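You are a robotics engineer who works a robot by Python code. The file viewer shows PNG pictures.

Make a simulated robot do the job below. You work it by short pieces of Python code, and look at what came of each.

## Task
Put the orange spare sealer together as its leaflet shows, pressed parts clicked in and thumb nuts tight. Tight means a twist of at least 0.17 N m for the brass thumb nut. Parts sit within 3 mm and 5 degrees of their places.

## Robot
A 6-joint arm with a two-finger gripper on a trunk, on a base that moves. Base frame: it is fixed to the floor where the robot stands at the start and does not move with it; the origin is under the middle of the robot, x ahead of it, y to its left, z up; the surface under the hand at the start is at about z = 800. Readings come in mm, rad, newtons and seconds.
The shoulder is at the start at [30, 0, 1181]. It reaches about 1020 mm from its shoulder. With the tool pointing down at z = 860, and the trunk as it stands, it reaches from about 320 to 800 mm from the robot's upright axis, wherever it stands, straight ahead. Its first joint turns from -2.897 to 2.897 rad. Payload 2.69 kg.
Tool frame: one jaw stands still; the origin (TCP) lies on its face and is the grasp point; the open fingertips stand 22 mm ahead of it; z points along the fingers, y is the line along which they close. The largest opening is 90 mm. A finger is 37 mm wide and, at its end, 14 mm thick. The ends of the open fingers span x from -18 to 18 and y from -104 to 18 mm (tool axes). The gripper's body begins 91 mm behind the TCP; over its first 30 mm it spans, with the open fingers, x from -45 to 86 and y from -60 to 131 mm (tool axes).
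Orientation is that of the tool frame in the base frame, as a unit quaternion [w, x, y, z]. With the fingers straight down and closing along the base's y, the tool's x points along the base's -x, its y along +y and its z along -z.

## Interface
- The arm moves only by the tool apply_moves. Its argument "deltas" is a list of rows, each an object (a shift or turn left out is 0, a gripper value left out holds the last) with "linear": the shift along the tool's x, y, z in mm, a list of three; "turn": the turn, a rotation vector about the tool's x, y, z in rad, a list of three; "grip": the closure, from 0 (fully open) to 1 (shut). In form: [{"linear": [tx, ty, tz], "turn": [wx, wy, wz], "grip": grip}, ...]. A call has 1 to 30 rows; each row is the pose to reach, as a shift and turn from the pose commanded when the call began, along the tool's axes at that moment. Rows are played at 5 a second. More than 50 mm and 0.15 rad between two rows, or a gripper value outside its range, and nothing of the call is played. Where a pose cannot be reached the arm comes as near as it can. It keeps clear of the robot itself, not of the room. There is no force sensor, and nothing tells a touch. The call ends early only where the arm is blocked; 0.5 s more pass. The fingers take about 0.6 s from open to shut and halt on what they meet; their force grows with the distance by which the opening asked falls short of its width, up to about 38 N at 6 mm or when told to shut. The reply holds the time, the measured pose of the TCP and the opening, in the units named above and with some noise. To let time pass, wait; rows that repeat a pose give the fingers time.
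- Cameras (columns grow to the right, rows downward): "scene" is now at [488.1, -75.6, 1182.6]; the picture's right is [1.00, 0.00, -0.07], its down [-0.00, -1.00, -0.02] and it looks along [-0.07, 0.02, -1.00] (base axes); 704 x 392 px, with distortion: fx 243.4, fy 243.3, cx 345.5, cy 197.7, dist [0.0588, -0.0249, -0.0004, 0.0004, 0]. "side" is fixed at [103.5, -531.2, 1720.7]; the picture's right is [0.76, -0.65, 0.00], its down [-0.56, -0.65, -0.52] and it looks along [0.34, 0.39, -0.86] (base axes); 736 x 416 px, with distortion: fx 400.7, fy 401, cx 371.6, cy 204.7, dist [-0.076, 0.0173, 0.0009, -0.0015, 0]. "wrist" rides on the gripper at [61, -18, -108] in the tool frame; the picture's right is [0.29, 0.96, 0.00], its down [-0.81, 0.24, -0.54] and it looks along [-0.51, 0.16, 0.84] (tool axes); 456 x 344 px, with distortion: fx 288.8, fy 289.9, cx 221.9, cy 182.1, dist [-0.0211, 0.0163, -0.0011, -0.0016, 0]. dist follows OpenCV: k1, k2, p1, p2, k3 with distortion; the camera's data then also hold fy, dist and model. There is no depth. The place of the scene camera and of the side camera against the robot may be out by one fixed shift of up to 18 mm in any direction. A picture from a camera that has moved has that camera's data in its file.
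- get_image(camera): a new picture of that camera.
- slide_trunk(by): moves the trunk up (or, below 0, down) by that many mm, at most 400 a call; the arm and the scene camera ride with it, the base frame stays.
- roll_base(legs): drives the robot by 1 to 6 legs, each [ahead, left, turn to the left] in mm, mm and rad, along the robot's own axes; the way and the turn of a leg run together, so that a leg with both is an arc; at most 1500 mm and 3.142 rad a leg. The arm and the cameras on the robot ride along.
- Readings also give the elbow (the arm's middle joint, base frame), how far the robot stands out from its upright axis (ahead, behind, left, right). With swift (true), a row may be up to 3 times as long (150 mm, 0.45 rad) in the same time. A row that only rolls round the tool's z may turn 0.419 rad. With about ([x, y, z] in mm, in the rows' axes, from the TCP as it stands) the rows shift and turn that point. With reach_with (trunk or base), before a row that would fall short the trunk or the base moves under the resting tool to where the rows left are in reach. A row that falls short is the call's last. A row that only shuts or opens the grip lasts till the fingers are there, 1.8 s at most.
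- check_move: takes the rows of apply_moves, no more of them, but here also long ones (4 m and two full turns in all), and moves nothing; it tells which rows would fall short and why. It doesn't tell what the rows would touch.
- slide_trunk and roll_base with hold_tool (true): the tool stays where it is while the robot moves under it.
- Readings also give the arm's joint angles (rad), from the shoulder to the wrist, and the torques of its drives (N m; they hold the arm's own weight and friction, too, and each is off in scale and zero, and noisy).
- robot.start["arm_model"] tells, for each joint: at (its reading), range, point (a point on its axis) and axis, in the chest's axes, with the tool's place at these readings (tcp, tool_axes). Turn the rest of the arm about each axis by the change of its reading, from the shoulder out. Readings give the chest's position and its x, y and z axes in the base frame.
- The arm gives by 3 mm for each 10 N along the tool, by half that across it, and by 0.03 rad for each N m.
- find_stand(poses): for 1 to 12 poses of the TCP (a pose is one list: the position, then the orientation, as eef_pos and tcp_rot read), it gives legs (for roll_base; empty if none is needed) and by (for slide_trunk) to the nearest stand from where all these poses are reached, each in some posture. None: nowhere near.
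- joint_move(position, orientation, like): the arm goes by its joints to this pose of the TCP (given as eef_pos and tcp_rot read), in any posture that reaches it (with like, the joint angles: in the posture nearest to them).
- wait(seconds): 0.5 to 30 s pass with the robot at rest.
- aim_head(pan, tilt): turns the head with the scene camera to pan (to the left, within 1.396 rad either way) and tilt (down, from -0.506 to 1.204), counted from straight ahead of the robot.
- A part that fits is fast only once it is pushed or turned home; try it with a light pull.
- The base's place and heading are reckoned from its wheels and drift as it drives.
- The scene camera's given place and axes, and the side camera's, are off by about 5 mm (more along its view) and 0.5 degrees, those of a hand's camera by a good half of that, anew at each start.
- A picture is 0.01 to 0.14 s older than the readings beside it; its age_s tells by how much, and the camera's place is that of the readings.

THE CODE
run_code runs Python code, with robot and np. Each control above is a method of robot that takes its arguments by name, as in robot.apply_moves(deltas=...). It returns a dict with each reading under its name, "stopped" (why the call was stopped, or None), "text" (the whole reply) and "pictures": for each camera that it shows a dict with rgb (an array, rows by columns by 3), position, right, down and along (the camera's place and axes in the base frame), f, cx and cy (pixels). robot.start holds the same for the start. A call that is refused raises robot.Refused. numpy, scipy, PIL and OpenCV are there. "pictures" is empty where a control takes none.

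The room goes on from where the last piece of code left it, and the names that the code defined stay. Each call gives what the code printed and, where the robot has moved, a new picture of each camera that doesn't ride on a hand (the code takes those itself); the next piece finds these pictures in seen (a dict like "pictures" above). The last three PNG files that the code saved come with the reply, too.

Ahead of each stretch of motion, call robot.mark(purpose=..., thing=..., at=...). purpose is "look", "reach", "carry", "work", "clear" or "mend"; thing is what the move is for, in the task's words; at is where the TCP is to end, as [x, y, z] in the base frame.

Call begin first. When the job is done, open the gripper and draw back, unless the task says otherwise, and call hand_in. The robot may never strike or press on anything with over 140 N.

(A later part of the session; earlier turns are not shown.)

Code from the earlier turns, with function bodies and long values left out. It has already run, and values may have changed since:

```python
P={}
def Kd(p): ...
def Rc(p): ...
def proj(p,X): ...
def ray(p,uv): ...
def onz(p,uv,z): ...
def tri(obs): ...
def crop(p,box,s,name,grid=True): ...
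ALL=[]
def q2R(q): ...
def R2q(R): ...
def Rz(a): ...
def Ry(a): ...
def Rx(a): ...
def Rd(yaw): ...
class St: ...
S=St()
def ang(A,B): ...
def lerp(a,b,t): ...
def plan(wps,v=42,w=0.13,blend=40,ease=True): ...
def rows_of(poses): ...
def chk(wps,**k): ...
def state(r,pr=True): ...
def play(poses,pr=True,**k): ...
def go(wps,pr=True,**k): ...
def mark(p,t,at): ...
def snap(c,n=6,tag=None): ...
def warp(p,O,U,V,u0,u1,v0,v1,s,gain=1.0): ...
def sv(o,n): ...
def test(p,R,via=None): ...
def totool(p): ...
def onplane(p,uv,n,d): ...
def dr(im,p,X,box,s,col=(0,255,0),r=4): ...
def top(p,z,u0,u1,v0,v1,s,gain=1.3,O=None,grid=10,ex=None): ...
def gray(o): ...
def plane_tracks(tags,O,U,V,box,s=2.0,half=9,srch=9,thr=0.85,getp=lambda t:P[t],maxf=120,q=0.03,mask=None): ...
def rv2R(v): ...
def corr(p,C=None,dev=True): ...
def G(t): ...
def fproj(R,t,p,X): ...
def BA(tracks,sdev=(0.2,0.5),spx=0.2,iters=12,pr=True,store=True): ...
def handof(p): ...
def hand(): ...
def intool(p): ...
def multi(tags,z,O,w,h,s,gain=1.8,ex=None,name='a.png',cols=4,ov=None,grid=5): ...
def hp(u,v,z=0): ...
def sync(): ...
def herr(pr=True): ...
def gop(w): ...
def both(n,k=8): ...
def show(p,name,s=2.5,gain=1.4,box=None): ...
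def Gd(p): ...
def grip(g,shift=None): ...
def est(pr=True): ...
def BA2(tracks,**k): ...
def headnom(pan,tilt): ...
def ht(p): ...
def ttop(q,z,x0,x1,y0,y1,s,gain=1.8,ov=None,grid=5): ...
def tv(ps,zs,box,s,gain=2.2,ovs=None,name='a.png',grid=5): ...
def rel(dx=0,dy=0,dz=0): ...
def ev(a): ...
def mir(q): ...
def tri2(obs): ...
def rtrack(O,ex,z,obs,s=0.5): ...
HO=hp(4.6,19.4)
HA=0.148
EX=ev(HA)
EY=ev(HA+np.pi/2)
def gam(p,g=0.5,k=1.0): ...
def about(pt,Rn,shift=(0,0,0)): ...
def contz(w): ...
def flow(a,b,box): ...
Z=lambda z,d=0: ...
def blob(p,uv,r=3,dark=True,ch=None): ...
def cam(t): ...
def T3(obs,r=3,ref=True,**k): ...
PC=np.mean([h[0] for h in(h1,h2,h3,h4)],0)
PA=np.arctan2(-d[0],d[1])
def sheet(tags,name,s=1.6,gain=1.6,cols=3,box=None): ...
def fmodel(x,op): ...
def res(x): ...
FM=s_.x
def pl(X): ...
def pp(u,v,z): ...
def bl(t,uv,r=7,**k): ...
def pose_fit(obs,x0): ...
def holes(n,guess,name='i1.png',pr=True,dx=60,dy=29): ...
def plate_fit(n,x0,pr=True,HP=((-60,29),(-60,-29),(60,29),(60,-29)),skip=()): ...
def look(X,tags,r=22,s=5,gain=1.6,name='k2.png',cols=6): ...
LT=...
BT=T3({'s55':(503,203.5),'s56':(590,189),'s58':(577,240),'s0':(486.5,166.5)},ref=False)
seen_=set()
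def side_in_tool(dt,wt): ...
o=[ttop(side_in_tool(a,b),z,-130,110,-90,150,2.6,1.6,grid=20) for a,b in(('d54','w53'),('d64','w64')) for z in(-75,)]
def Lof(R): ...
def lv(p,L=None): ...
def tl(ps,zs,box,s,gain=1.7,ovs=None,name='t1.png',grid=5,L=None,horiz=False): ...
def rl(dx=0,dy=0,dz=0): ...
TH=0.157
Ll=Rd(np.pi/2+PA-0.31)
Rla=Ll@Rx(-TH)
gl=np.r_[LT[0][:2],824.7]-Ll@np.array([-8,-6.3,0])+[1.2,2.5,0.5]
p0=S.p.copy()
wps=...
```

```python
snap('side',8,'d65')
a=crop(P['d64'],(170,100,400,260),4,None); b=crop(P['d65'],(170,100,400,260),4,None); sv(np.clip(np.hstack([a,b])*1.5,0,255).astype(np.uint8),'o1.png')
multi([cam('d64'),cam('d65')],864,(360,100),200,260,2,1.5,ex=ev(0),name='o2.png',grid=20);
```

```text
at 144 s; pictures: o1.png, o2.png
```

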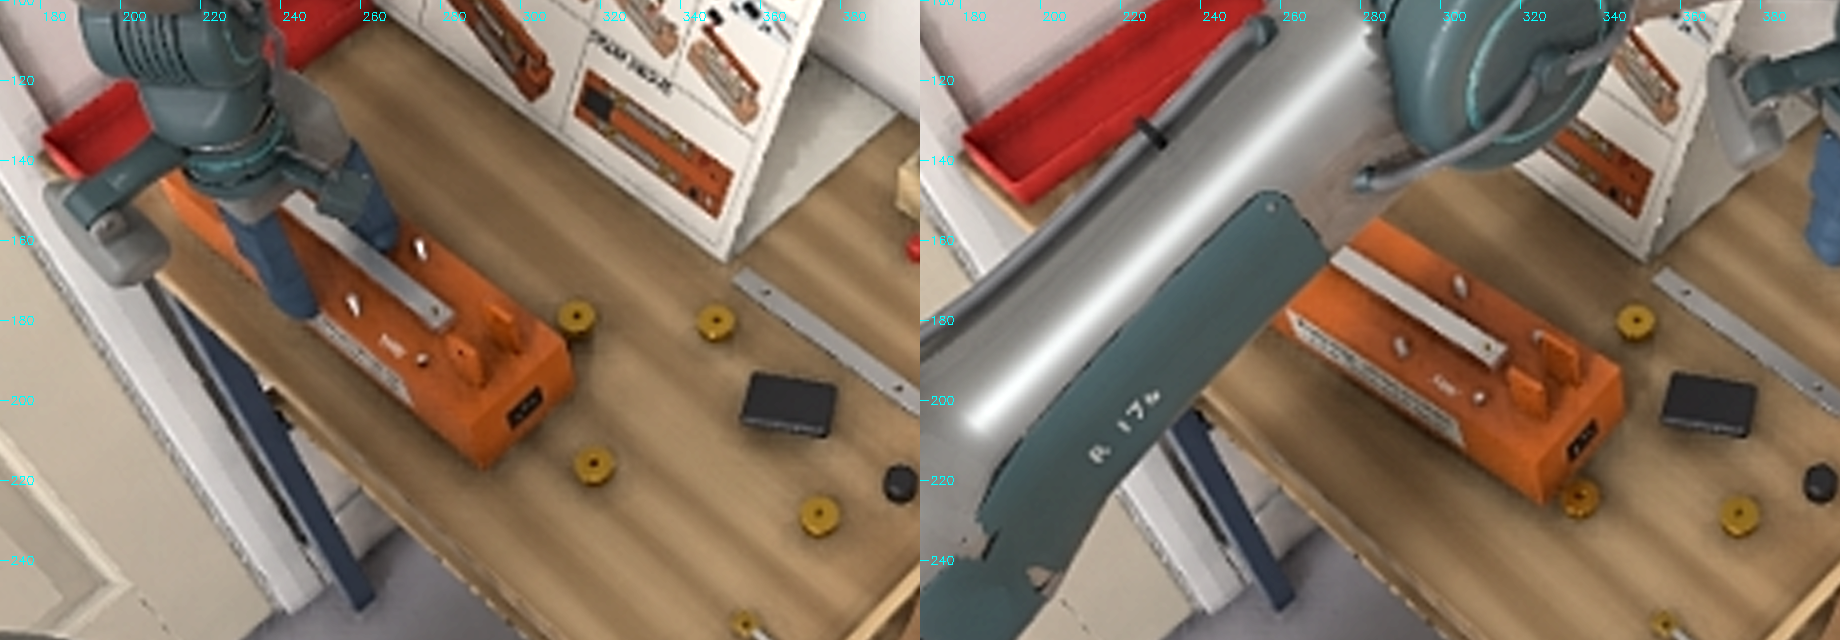

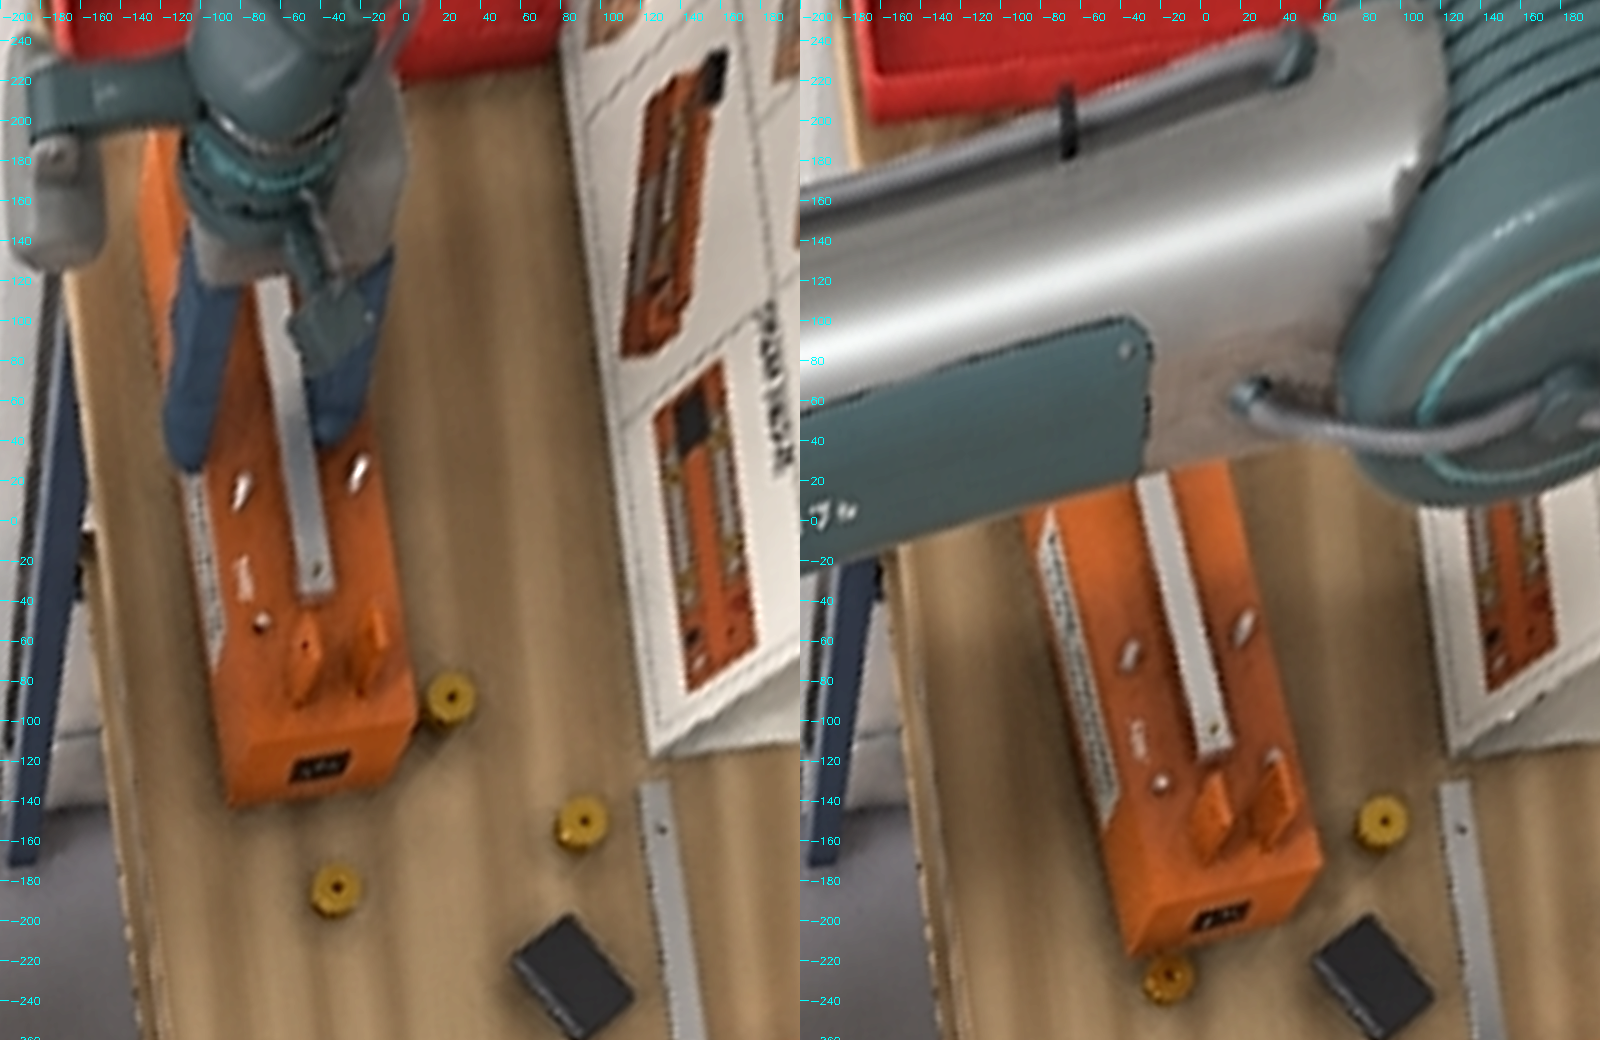

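```python
HO0,HA0=HO.copy(),HA
def setH(o,a):
    global HO,HA,EX,EY
    HO=np.array([o[0],o[1],0.]); HA=a; EX=ev(a); EY=ev(a+np.pi/2)
def feat(t,pts):
    return np.array([onz(cam(t),uv,z)[0] for uv,z in pts])
A_=feat('d64',[(blob(P['d64'],(275.5,189.7),2,dark=False),871),((278.8,177.8),877),((257.7,175.2),875),((274.8,161.3),875)])
B_=feat('d65',[(blob(P['d65'],(309.7,199.3),2,dark=False),871),((311.6,186.7),877),((290.2,186),875),((304.8,171),875)])
ca,cb=A_.mean(0),B_.mean(0); a=(A_-ca)[:,:2]; b=(B_-cb)[:,:2]; th=np.arctan2((a[:,0]*b[:,1]-a[:,1]*b[:,0]).sum(),(a*b).sum())
print(th, cb-ca); On=cb+Rz(th)@(np.r_[HO0[:2],ca[2]]-ca); print(On)
setH(On,HA0+th)
# ---- clearance model
def boxpts(x0,x1,y0,y1,z0,z1,d=6):
    g=[np.linspace(a,b,max(2,int(abs(b-a)/d)+1)) for a,b in((x0,x1),(y0,y1),(z0,z1))]
    X=np.stack(np.meshgrid(*g,indexing='ij'),-1).reshape(-1,3)
    on=(np.isclose(X[:,0],x0)|np.isclose(X[:,0],x1)|np.isclose(X[:,1],y0)|np.isclose(X[:,1],y1)|np.isclose(X[:,2],z0)|np.isclose(X[:,2],z1))
    return X[on]
HF={'fixed':np.vstack([boxpts(-18,18,0,18,-15,22,4.5),boxpts(-19,19,2,28,-91,-15,9)]),
    'body':boxpts(-42,42,-60,35,-150,-91,14),'wcam':boxpts(42,86,-42,5,-140,-95,12),
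    'head':np.vstack([boxpts(-72,35,45,102,-120,-50,14),boxpts(-22,22,35,122,-185,-120,14)]),
    'wrist':boxpts(-46,46,-46,46,-290,-150,18)}
def bulb(op):
    c=fmodel(FM,op+1.0); return np.array([0,c[1]+1.0,c[2]])
_s=np.array([[np.cos(a)*np.cos(b),np.sin(a)*np.cos(b),np.sin(b)] for a in np.linspace(0,2*np.pi,12,endpoint=False) for b in np.linspace(-1.57,1.57,7)])
def moving(op):
    c=bulb(op); h=np.array([0,FM[0],FM[1]]); d=(c-h)/np.linalg.norm(c-h); n=np.array([0,d[2],-d[1]])
    B=np.vstack([c+[x,0,0]+9*_s for x in(-13,-6.5,0,6.5,13)])
    F=boxpts(-18,18,-13,8,-90,-6,7); F=c+F[:,:1]*[1,0,0]+F[:,1:2]*n+F[:,2:3]*d
    return np.vstack([B,F])
def obox(o,a,u0,u1,v0,v1,z0,z1): return (np.array([o[0],o[1],0.]),a,np.array([u0,v0,z0],float),np.array([u1,v1,z1],float))
OB={}; HOB={'housing':(-42.5,42.5,-181,140,801,864),'rail':(-8,8,-115,115,864,874),'brkN':(-18,-14,-168,-144,864,904),'brkF':(14,18,-168,-144,864,904),
 'rpeg+':(-2,2,105,109,874,882),'rpeg-':(-2,2,-109,-105,874,882),'pegN':(-32,-26,-128,-122,864,871),'pegF':(26,32,-128,-122,864,871)}
for su in(-29,29):
    for sv_ in(-60,60): HOB['stud%+d%+d'%(su,sv_)]=(su-2.5,su+2.5,sv_-2.5,sv_+2.5,864,881)
OB['table']=obox(PC,PA,-440,67,-212,800,700,801.5); OB['wall']=obox(PC,PA,69,300,-900,900,0,2000)
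OB['block']=obox(LT[0],PA,23,51,12,40,801,843); OB['pin']=obox(BT[0],PA,-7,7,-7,7,843,859)
OB['arm']=obox(PC,PA,-98,-72,-183,116,809,833); OB['tang']=obox(PC,PA,-90,-80,72,103,833,841)
OB['tray']=obox((330,400),PA,-130,130,-45,45,801,845); OB['lwall']=obox((280,455),PA,-500,600,0,100,0,2000)
OB['cover']=obox((440,-315),0.4,-105,105,-42,42,809,830)
for i in range(13): OB['leaf%d'%i]=obox((506,20),PA,0.58*i*20-3,200,-1,425,801+20*i,821+20*i)
HELD=[None]
def clear(poses,skip=(),top_=6,op=None,lim=25):
    obs=dict(OB); obs.update({k:obox(HO,HA,*v) for k,v in HOB.items()}); best={}
    seq=[(S.p,S.R,S.g)]+list(poses)
    for i in range(1,len(seq)):
        n=int(max(1,np.linalg.norm(seq[i][0]-seq[i-1][0])/5,ang(seq[i][1],seq[i-1][1])/0.05))
        for t in np.linspace(0,1,n+1)[1:]:
            p,R,g=lerp(seq[i-1],seq[i],t); o_=op if op is not None else (S.op if g>0.99 else 90*(1-g))
            parts=dict(HF); parts['moving']=moving(o_)
            if HELD[0] is not None: parts['held']=HELD[0]
            for k,X in parts.items():
                W=p+X@R.T; lo,hi=W.min(0),W.max(0)
                for m,(o,a,b0,b1) in obs.items():
                    if m in skip or (k,m) in skip or lo[2]>b1[2]+lim: continue
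                    Y=(W-o)@Rz(a); D=np.maximum(b0-Y,Y-b1); d=np.linalg.norm(np.maximum(D,0),axis=1)+np.minimum(D.max(1),0); d=d.min()
                    key=(k,'leaf' if m.startswith('leaf') else m)
                    if d<lim and (key not in best or d<best[key][0]): best[key]=(d,i,len(seq)-1)
    r=sorted(best.items(),key=lambda kv:kv[1][0])[:top_]
    print('clearance:',['%s/%s %.1f @%d/%d'%(k[0],k[1],*v) for k,v in r]); return r[0][1][0] if r else lim
def sgo(wps,mind=3,skip=(),dry=False,pr=True,**k):
    ps=plan(wps,**k); d=clear(ps,skip)
    q=ps if len(ps)<=30 else [ps[int(round(i))] for i in np.linspace(0,len(ps)-1,30)]
    t=robot.check_move(deltas=rows_of(q))['text']; print(len(ps),'rows;',t)
    if dry or d<mind or 'every row is in reach' not in t: print('NOT MOVED'); return False
    play(ps,pr); return True
Rm=Rd(np.pi/2+HA); bias=np.array([0.8,2.3,0])
tg=hp(-42.5-5,-15,915)+bias
wps=[(S.p+[-25,-8,75],None,None),(hp(30,-70,950),Rm,gop(62)),(tg,Rm,gop(62),22)]
sgo(wps,dry=True)
```

```text
0.09312322410197973 [ 45.77 -79.72   0.  ]
[337.05  94.26 874.5 ]
clearance: ['moving/block 3.2 @1/13', 'wrist/wall 8.6 @1/13', 'head/leaf 12.3 @1/13', 'moving/pin 12.5 @1/13', 'body/wall 17.5 @1/13', 'fixed/stud-29-60 24.1 @12/13']
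13 rows; every row is in reach
NOT MOVED
at 144 s; pictures: scene, side
```

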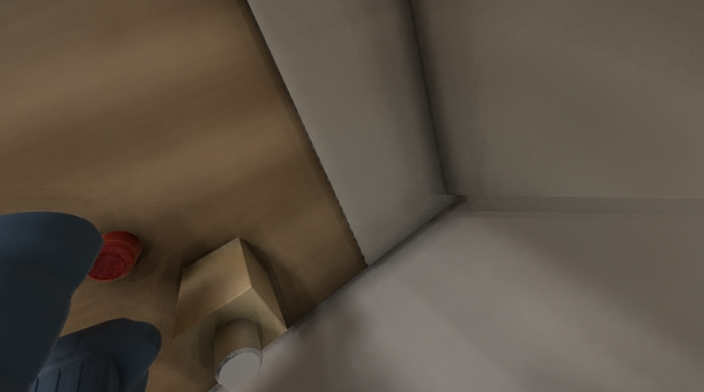

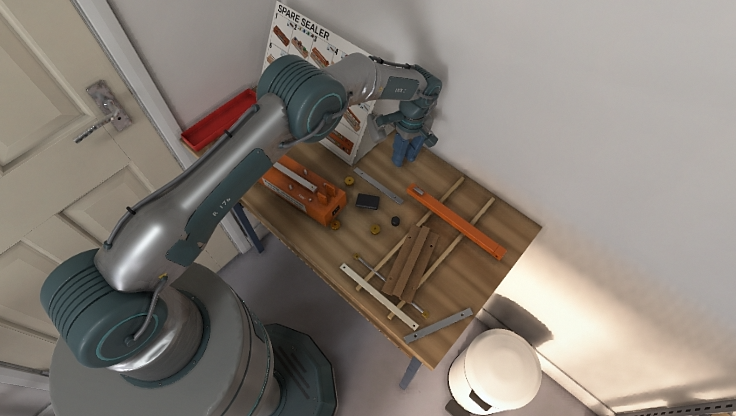

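```python
LT65=tri([(G('w65'),(186.7,151)),(G('s65'),(107,265))]); print(LT65)
mark('mend','housing',hp(-42.5,-15,881))
sgo(wps)
both(66); est()
show(P['w66'],'h1.png',2.5,1.6); tl(['w66','s66'],[51],(-175,60,-100,20),4,name='t1.png',grid=10,horiz=True)
```

```text
(array([621.68, -63.56, 815.57]), [0.21, 0.21])
clearance: ['moving/block 3.2 @1/13', 'wrist/wall 8.6 @1/13', 'head/leaf 12.3 @1/13', 'moving/pin 12.5 @1/13', 'body/wall 17.5 @1/13', 'fixed/stud-29-60 24.1 @12/13']
13 rows; every row is in reach
t 147.5 pos [296.2  69.5 915.2] err [ 0.9  -1.16  0.2 ] rerr [-0.002, 0.004, -0.0] open 61.7 stop None 
  q [-0.581, 0.611, 0.0, 2.168, 0.003, 0.363, -1.232] tq [-0.43, -20.84, 0.33, -4.56, 0.04, 0.16, 0.06]
hand [295.66  68.94 915.03] - cmd [ 0.36 -1.72  0.03] cam-eef [-1.53 -1.6  -0.48] rot mrad [-0.34  4.35  0.94]
at 148 s; pictures: scene, side, h1.png, t1.png
```

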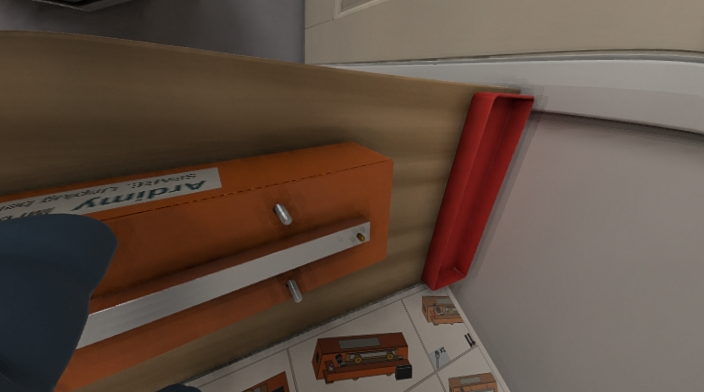

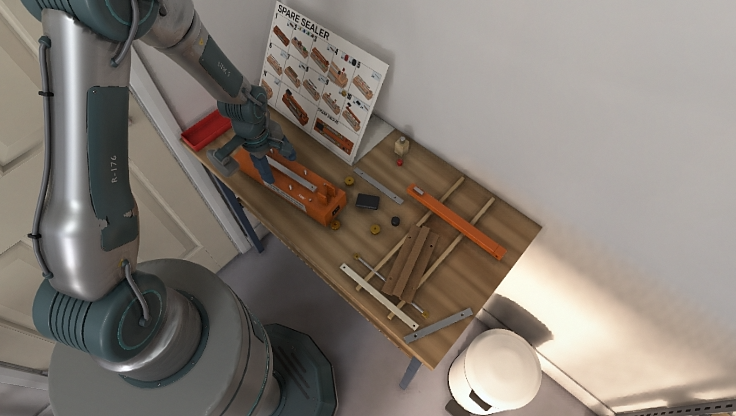

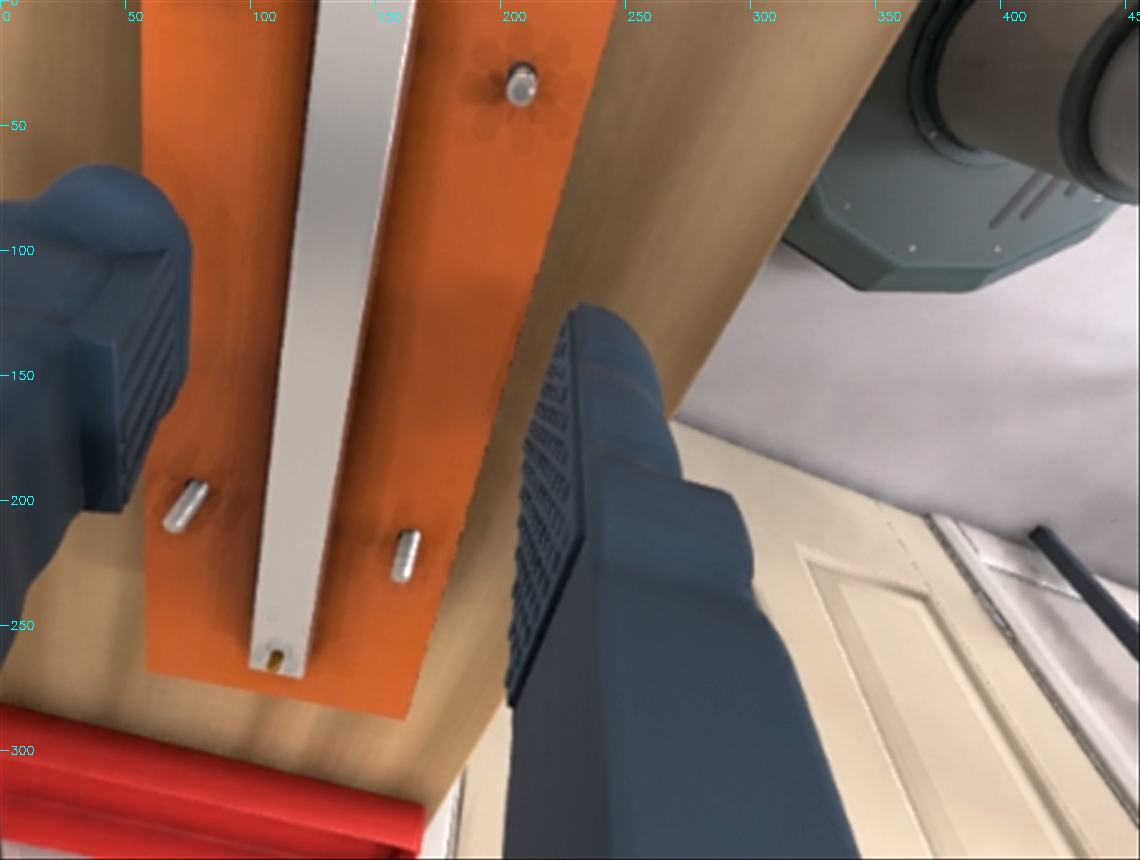

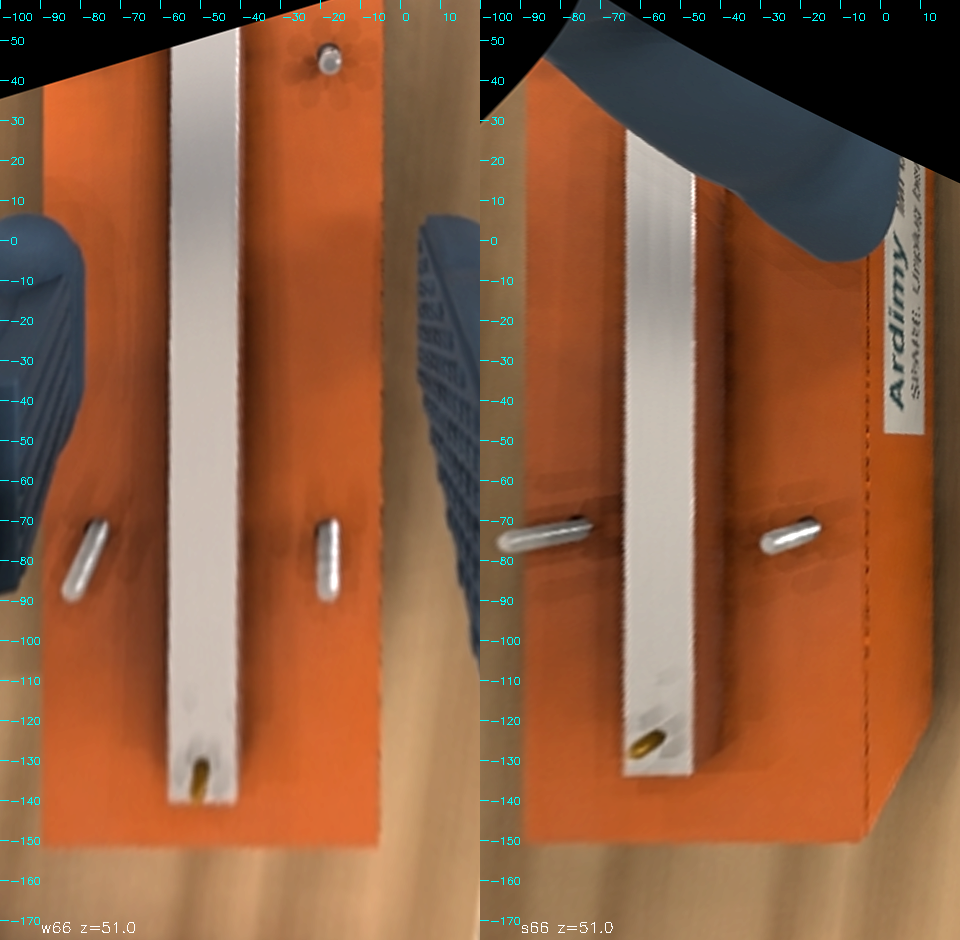

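```python
go([(rel(0,-2,22),None,gop(59),20),(rel(0,-2.3,33.3),None,gop(58),9)],blend=6)
p1=rel(0,-2.0,0.3)
play([(p1,S.R,gop(55)),(p1,S.R,gop(50)),(p1,S.R,1.0)])
both(67); m67,R67=est()
tl(['w67','s67'],[17.3],(-175,60,-100,20),4,name='t1.png',grid=10,horiz=True)
```

```text
t 148.8 pos [296.8  69.7 883. ] err [-0.74 -1.5   1.3 ] rerr [-0.002, -0.003, -0.0] open 58.1 stop None 
  q [-0.581, 0.691, 0.0, 2.155, -0.007, 0.291, -1.222] tq [-1.44, -22.19, 0.05, -4.47, -0.02, 0.01, 0.08]
t 150.0 pos [299.8  68.8 882.3] err [ 0.32 -2.88  0.9 ] rerr [0.008, 0.004, -0.003] open 49.5 stop None 
  q [-0.574, 0.693, 0.0, 2.15, 0.023, 0.295, -1.257] tq [-0.3, -22.22, 0.45, -3.65, 0.21, 0.0, -0.24]
hand [299.58  69.07 881.99] - cmd [ 0.1  -2.61  0.59] cam-eef [-0.63  0.78 -0.89] rot mrad [ 5.02  4.09 -2.32]
at 150 s; pictures: scene, side, t1.png
```

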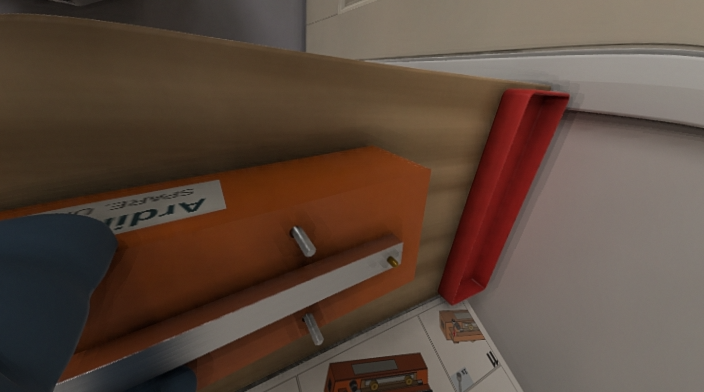

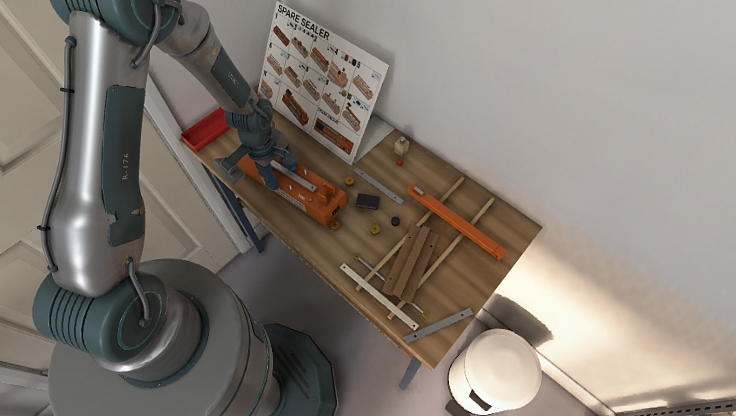

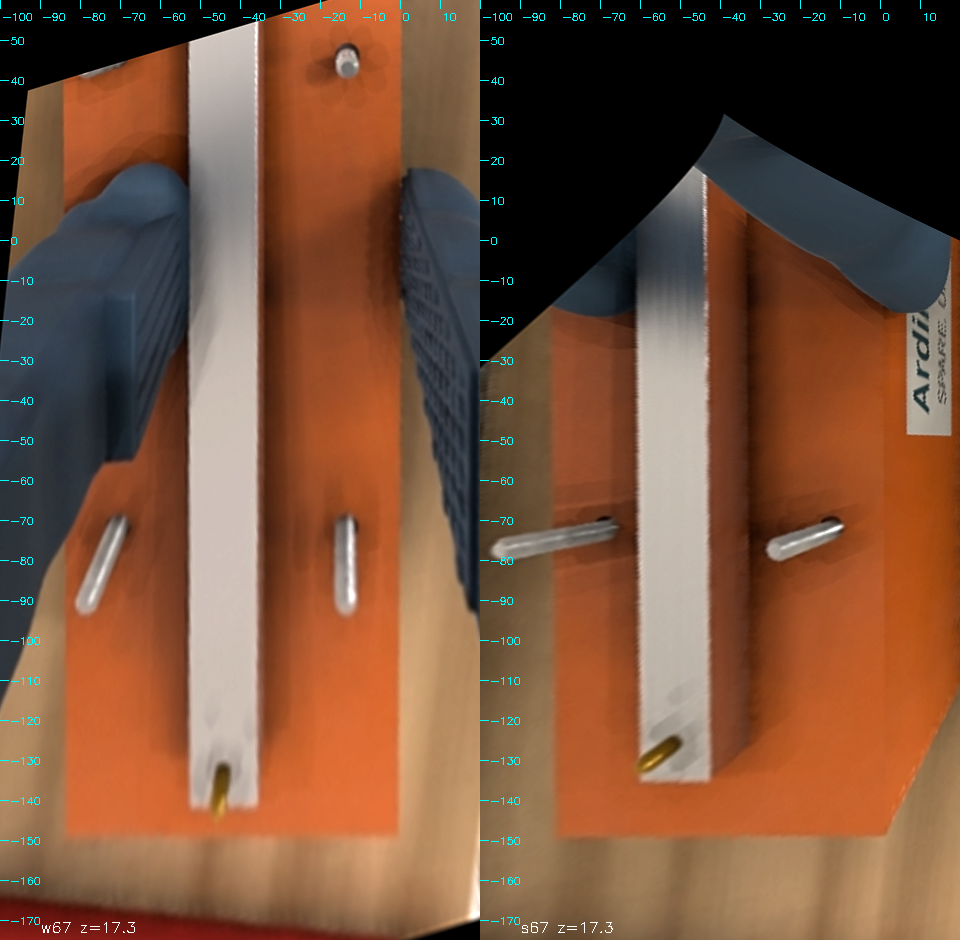

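```python
Rn=Rd(np.pi/2+0.135)
pn=np.r_[HO0[:2]+[4,0],S.p[2]-1.0]-Rn@np.array([-12.5,-42.5,0])+[0.3,2.5,0]
mark('mend','housing',pn)
mid=S.p+(pn-S.p)*0.1; mid[2]=pn[2]
go([(mid,lerp((S.p,S.R,1),(pn,Rn,1),0.1)[1],None,5),(pn,Rn,None,10)],blend=3)
both(68); est(); snap('side',8,'d68')
tl(['w68','s68'],[17.8],(-175,60,-100,20),4,name='t1.png',grid=10,horiz=True)
```

```text
t 152.9 pos [264.8 151.7 881.5] err [ 1.3  -7.56  1.1 ] rerr [-0.01, 0.004, -0.006] open 49.5 stop None 
  q [-0.775, 0.724, 0.0, 2.065, -0.021, 0.36, -0.904] tq [-8.09, -25.06, -0.02, -8.0, 1.05, -1.72, -0.19]
hand [264.89 151.58 881.83] - cmd [ 1.39 -7.69  1.43] cam-eef [ 0.26 -0.35  0.94] rot mrad [-8.45  1.04 -6.95]
at 153 s; pictures: scene, side, t1.png
```

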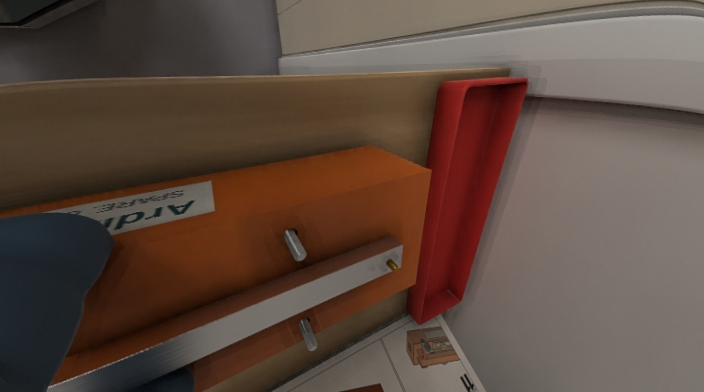

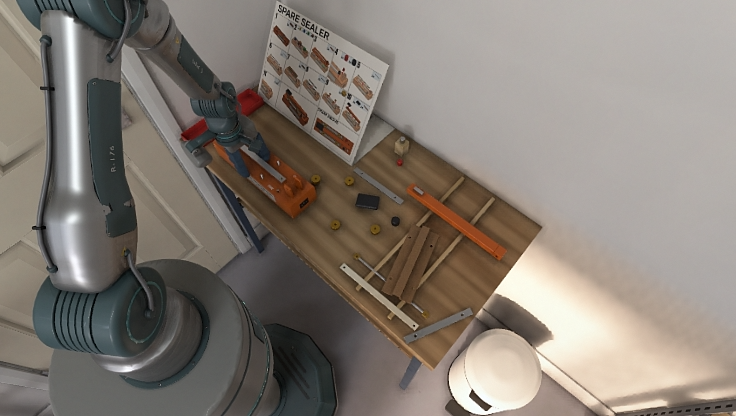

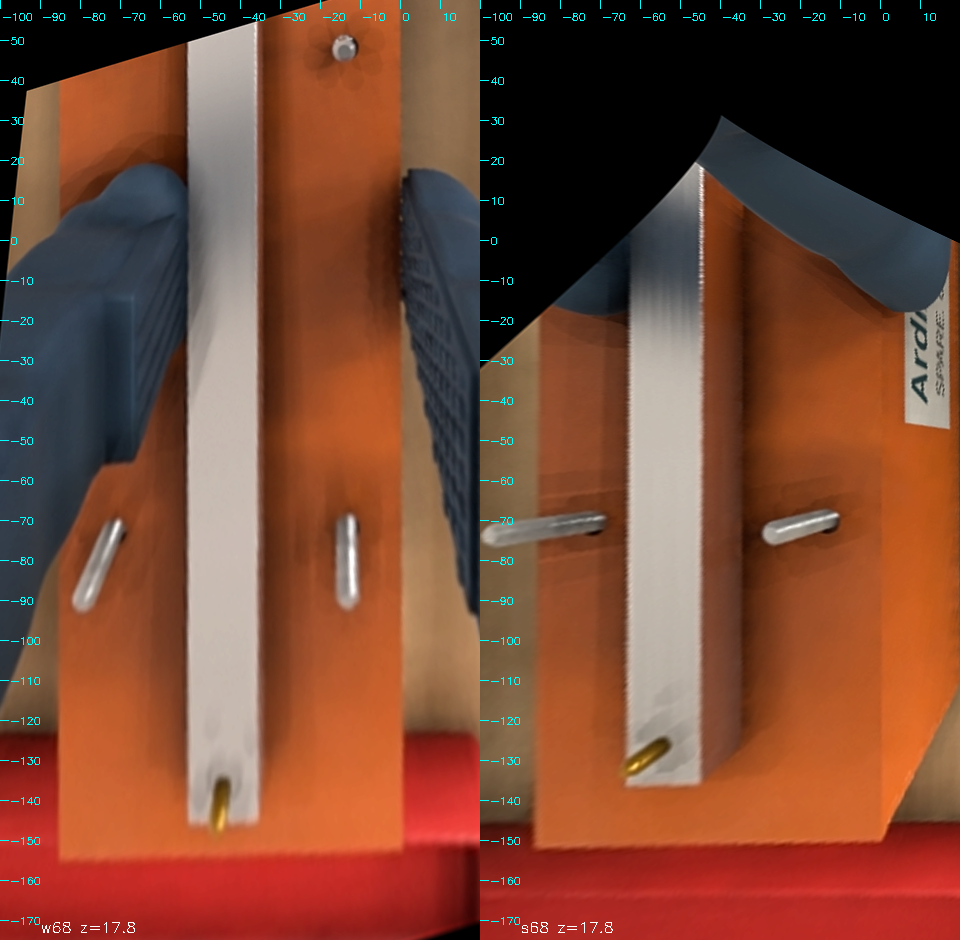

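```python
m,R=est(False)
o=m+R@np.array([-11.5,-42.5,17.5]); a=np.arctan2(-R[1,1],-R[0,1])+0.004*0
print(o,a); setH(o,a+0.0)
LT=(0.5*(LT[0]+LT65[0])*0+LT65[0],)
gl=np.r_[LT[0][:2],824.7]-Ll@np.array([-8,-6.3,0])+[1.0,3.0,0]
mark('clear','housing',S.p+[0,0,60])
p1=S.p+[1,-5,0.8]+S.R@[0,1.5,0]
play([(S.p+[0.7,-4,0.5],S.R,1.0),(p1,S.R,gop(58)),(p1,S.R,gop(58))])
p0=S.p.copy()
wps=[(p0+[0,0,66],None,None,25),(np.array([430,-30,950.]),Rla,gop(24)),(gl+Ll@[0,16,-48],Rla,gop(21)),(gl+Ll@[0,2,-17],Rla,gop(20),18)]
mark('reach','red lamp cap',gl)
sgo(wps,blend=35,mind=0.5,skip=[('fixed','housing'),('moving','housing')])
```

```text
[305.55 168.26 864.14] 0.12804595532628532
t 153.8 pos [262.5 153.8 882.8] err [-0.51 -0.26  1.6 ] rerr [0.003, -0.003, -0.005] open 57.6 stop None 
  q [-0.77, 0.719, 0.0, 2.077, 0.0, 0.34, -0.93] tq [-1.51, -23.0, 0.14, -4.07, 0.06, 0.05, 0.04]
clearance: ['moving/block 0.2 @15/16', 'wrist/wall 4.6 @16/16', 'head/leaf 7.0 @16/16', 'moving/rail 8.8 @1/16', 'moving/pin 10.8 @15/16', 'body/wall 13.5 @16/16']
16 rows; every row is in reach
NOT MOVED
at 154 s; pictures: scene, side
```

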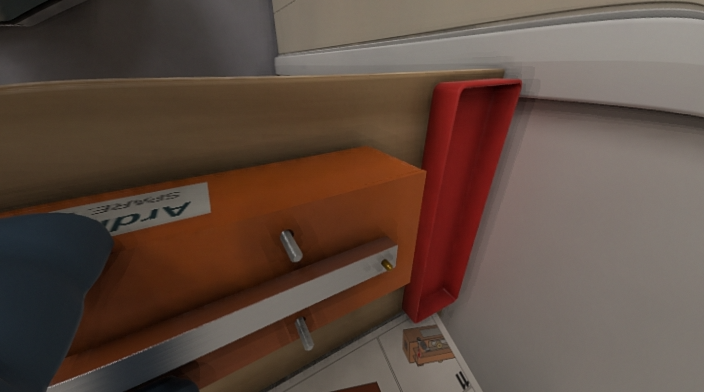

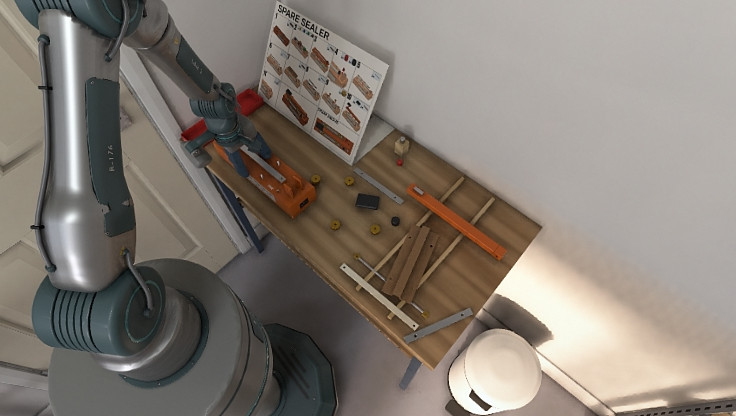

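```python
both(69); m,R=est(False)
tl(['w69','s69'],[m[2]-864],(-175,60,-100,20),4,name='t1.png',grid=10,horiz=True)
c1=tri([(G('w65'),(152,249)),(G('s65'),(251,286))]); print(c1,pl(c1[0]))
print(pl(onz(G('s65'),[(238.5,237),(183,269)],801.5)),pl(onz(G('s65'),[(173,338),(287,328)],c1[0][2])), pl(LT[0]))
BT=tri([(G('w65'),(113,254.5)),(G('s65'),(239.5,367))]); print(BT,pl(BT[0]))
```

```text
(array([639.59, -22.27, 845.97]), [0.18, 0.18]) [[ -4.19 233.88 845.97]]
[[ -4.13 233.73 801.5 ]
 [ -4.52 206.48 801.5 ]] [[ -4.61 207.24 845.97]
 [ 22.25 234.54 845.97]] [[-27.07 195.12 815.57]]
(array([655.6 , -34.3 , 859.35]), [0.3, 0.3]) [[ 10.2  219.96 859.35]]
at 154 s; pictures: t1.png
```

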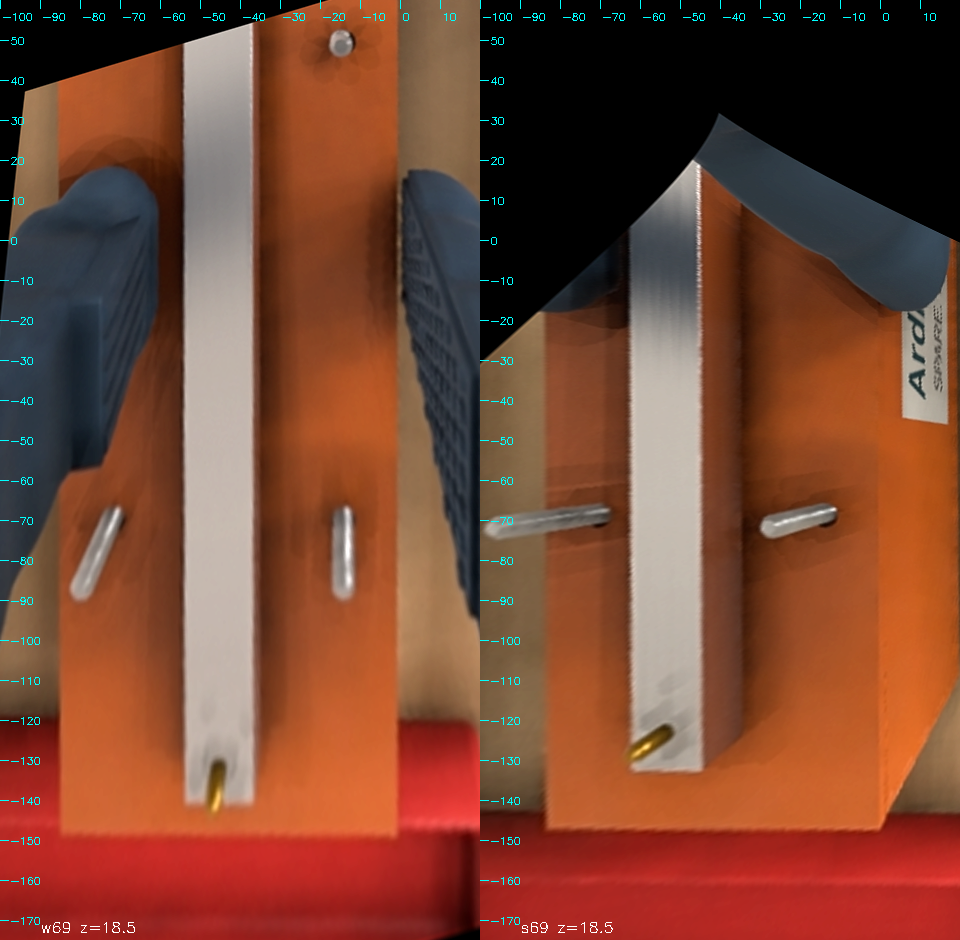

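```python
o=m+R@np.array([-9.7,-43.3,18.5]); a=np.arctan2(-R[1,1],-R[0,1])+0.003; print(o,a); setH(o,a)
OB['block']=obox(PC,PA,-4.4,22.5,207,234,801,846); OB['pin']=obox(BT[0],PA,-6.5,6.5,-6.5,6.5,846,860)
BIAS=np.array([-0.8,-2.5,0])
_clear=clear
def clear(poses,skip=(),**k):
    p=S.p; S.p=p+BIAS
    try: return _clear([(a+BIAS,b,c) for a,b,c in poses],skip,**k)
    finally: S.p=p
gl=np.r_[LT[0][:2],824.7]-Ll@np.array([-8.5,-6.3,0])-BIAS
wps=[(p0+[0,0,66],None,None,25),(np.array([430,-30,950.]),Rla,gop(24)),(gl+Ll@[0,16,-48],Rla,gop(20)),(gl+Ll@[0,2,-17],Rla,gop(19.5),18)]
if sgo(wps,blend=35,mind=2,skip=[('fixed','housing'),('moving','housing')]):
    both(70); est()
    tl(['w70','s70'],[26,40],(-35,20,-35,15),9,name='t1.png',horiz=True,ovs=[[('c',-8.5,-8.3,7)]]*2)
```

```text
[304.82 168.77 864.16] 0.13338599063004006
clearance: ['moving/block 4.7 @15/16', 'wrist/wall 6.1 @16/16', 'moving/rail 8.3 @1/16', 'head/leaf 10.3 @16/16', 'body/wall 15.0 @16/16', 'moving/pin 15.9 @15/16']
16 rows; every row is in reach
t 158.2 pos [611.1 -68.7 841.9] err [-1.66 -0.83  0.2 ] rerr [0.004, 0.001, -0.003] open 20.9 stop None 
  q [-0.129, 1.244, 0.0, 0.97, 0.059, 1.07, -1.283] tq [-1.37, -34.52, 0.36, -8.94, 0.07, 0.24, 0.0]
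hand [611.62 -69.44 841.52] - cmd [-1.14 -1.56 -0.18] cam-eef [ 1.48 -2.11 -1.09] rot mrad [ 3.54 -0.66 -4.69]
at 158 s; pictures: scene, side, t1.png
```

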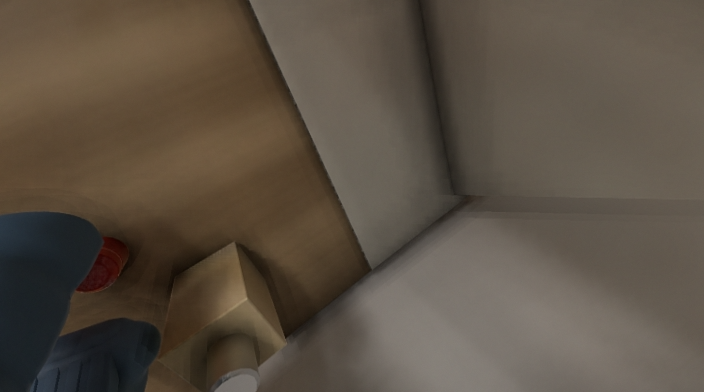

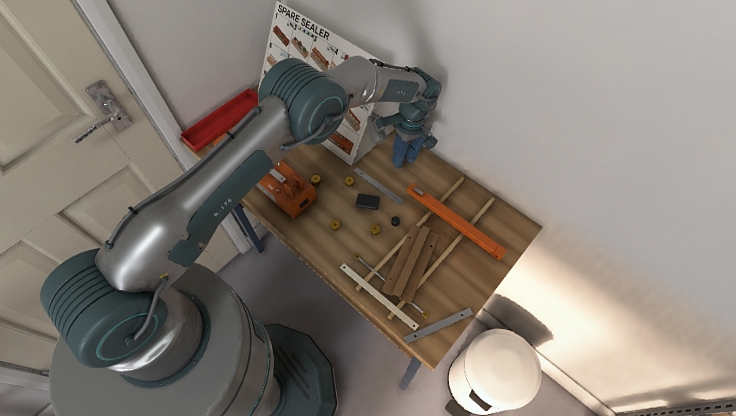

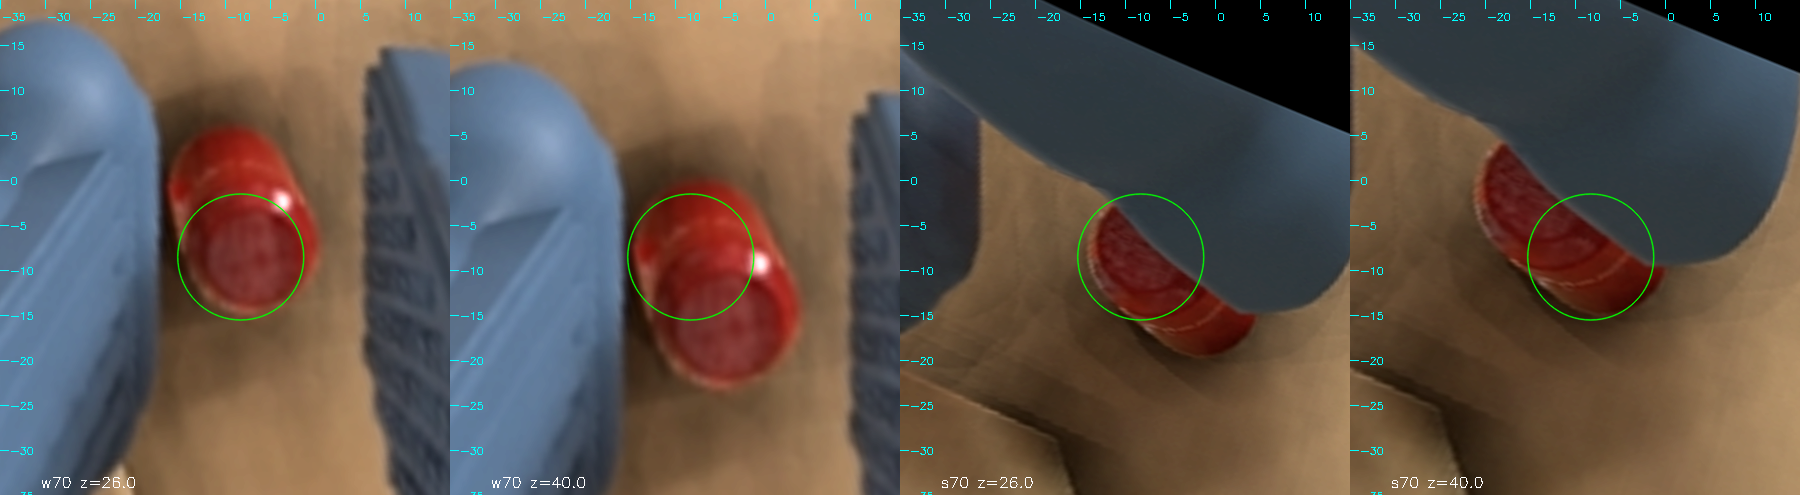

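```python
go([(rl(0.7,-0.8,11),None,None,10),(rl(0.7,-1.4,16.6),None,None,6)],blend=3)
both(71); est()
tl(['w71','s71'],[9.2,23.2],(-35,20,-35,15),9,name='t1.png',horiz=True,ovs=[[('c',-8.3,-5.8,7)]]*2)
```

```text
t 159.2 pos [612.9 -70.  824.3] err [-1.1  -1.18 -0.8 ] rerr [0.004, 0.001, -0.003] open 20.9 stop None 
  q [-0.126, 1.281, 0.0, 0.942, 0.059, 1.063, -1.286] tq [-0.53, -34.46, 0.08, -7.91, 0.01, 0.22, -0.02]
hand [613.57 -70.65 824.66] - cmd [-0.44 -1.83 -0.44] cam-eef [ 1.9  -1.86  1.03] rot mrad [ 2.24 -0.17 -4.27]
at 159 s; pictures: scene, side, t1.png
```

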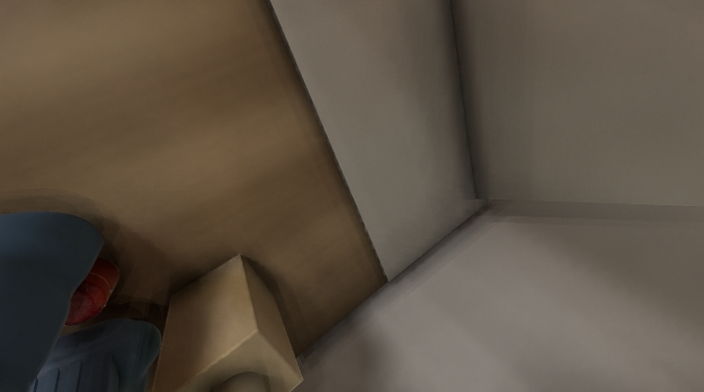

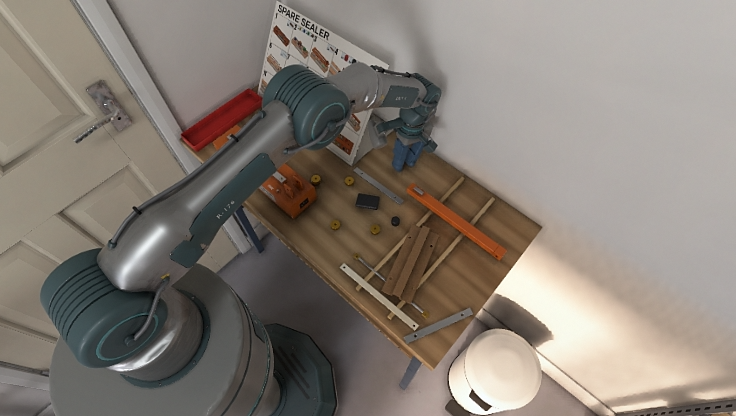

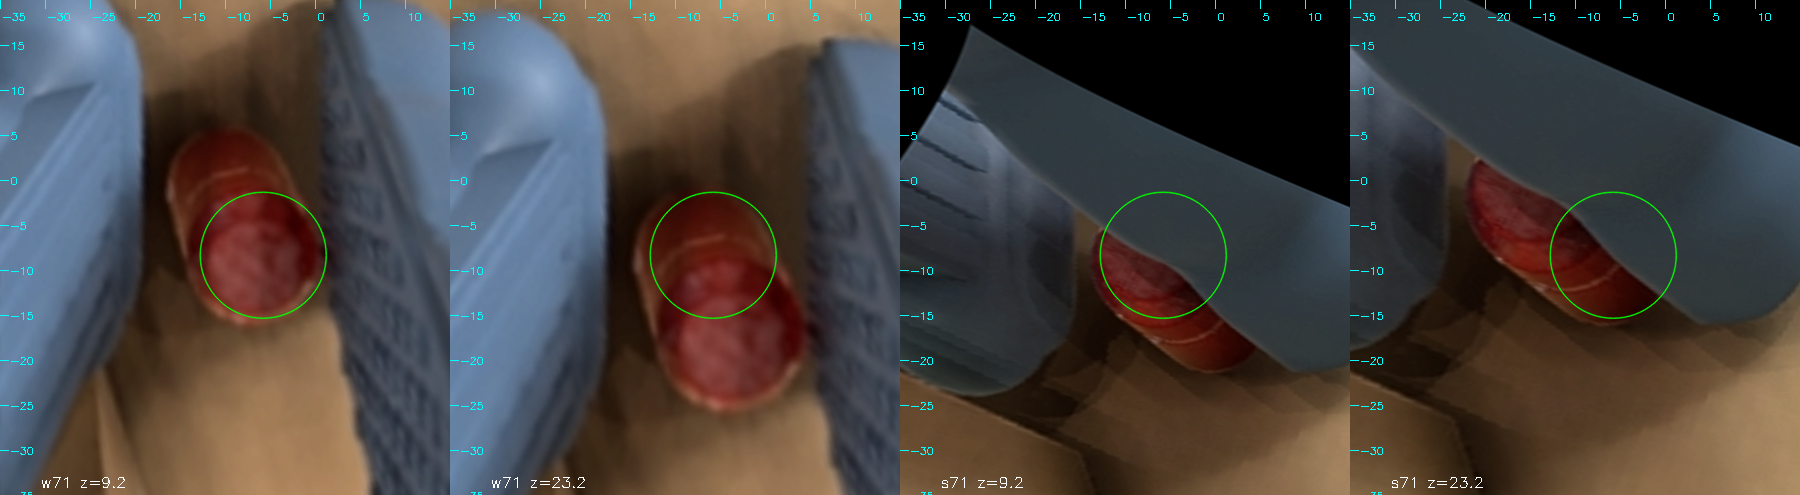

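```python
p1=rl(0,-1.4,0)
play([(p1,S.R,gop(17)),(p1,S.R,gop(13)),(p1,S.R,gop(9)),(p1,S.R,1.0)])
both(72); est()
tl(['w72','s72'],[9.2,23.2],(-35,20,-35,15),9,name='t1.png',horiz=True,ovs=[[('c',-8.3,-5.3,7)]]*2)
```

```text
t 160.5 pos [615.7 -71.1 825.2] err [ 0.32 -2.02  0.1 ] rerr [0.002, 0.005, -0.006] open 12.0 stop None 
  q [-0.126, 1.29, 0.0, 0.923, 0.059, 1.079, -1.285] tq [-0.71, -33.15, 0.25, -8.39, -0.06, 0.1, 0.04]
hand [615.39 -71.42 825.21] - cmd [ 0.02 -2.34  0.11] cam-eef [-0.88 -0.9   0.03] rot mrad [ 1.66  5.69 -4.71]
at 161 s; pictures: scene, side, t1.png
```

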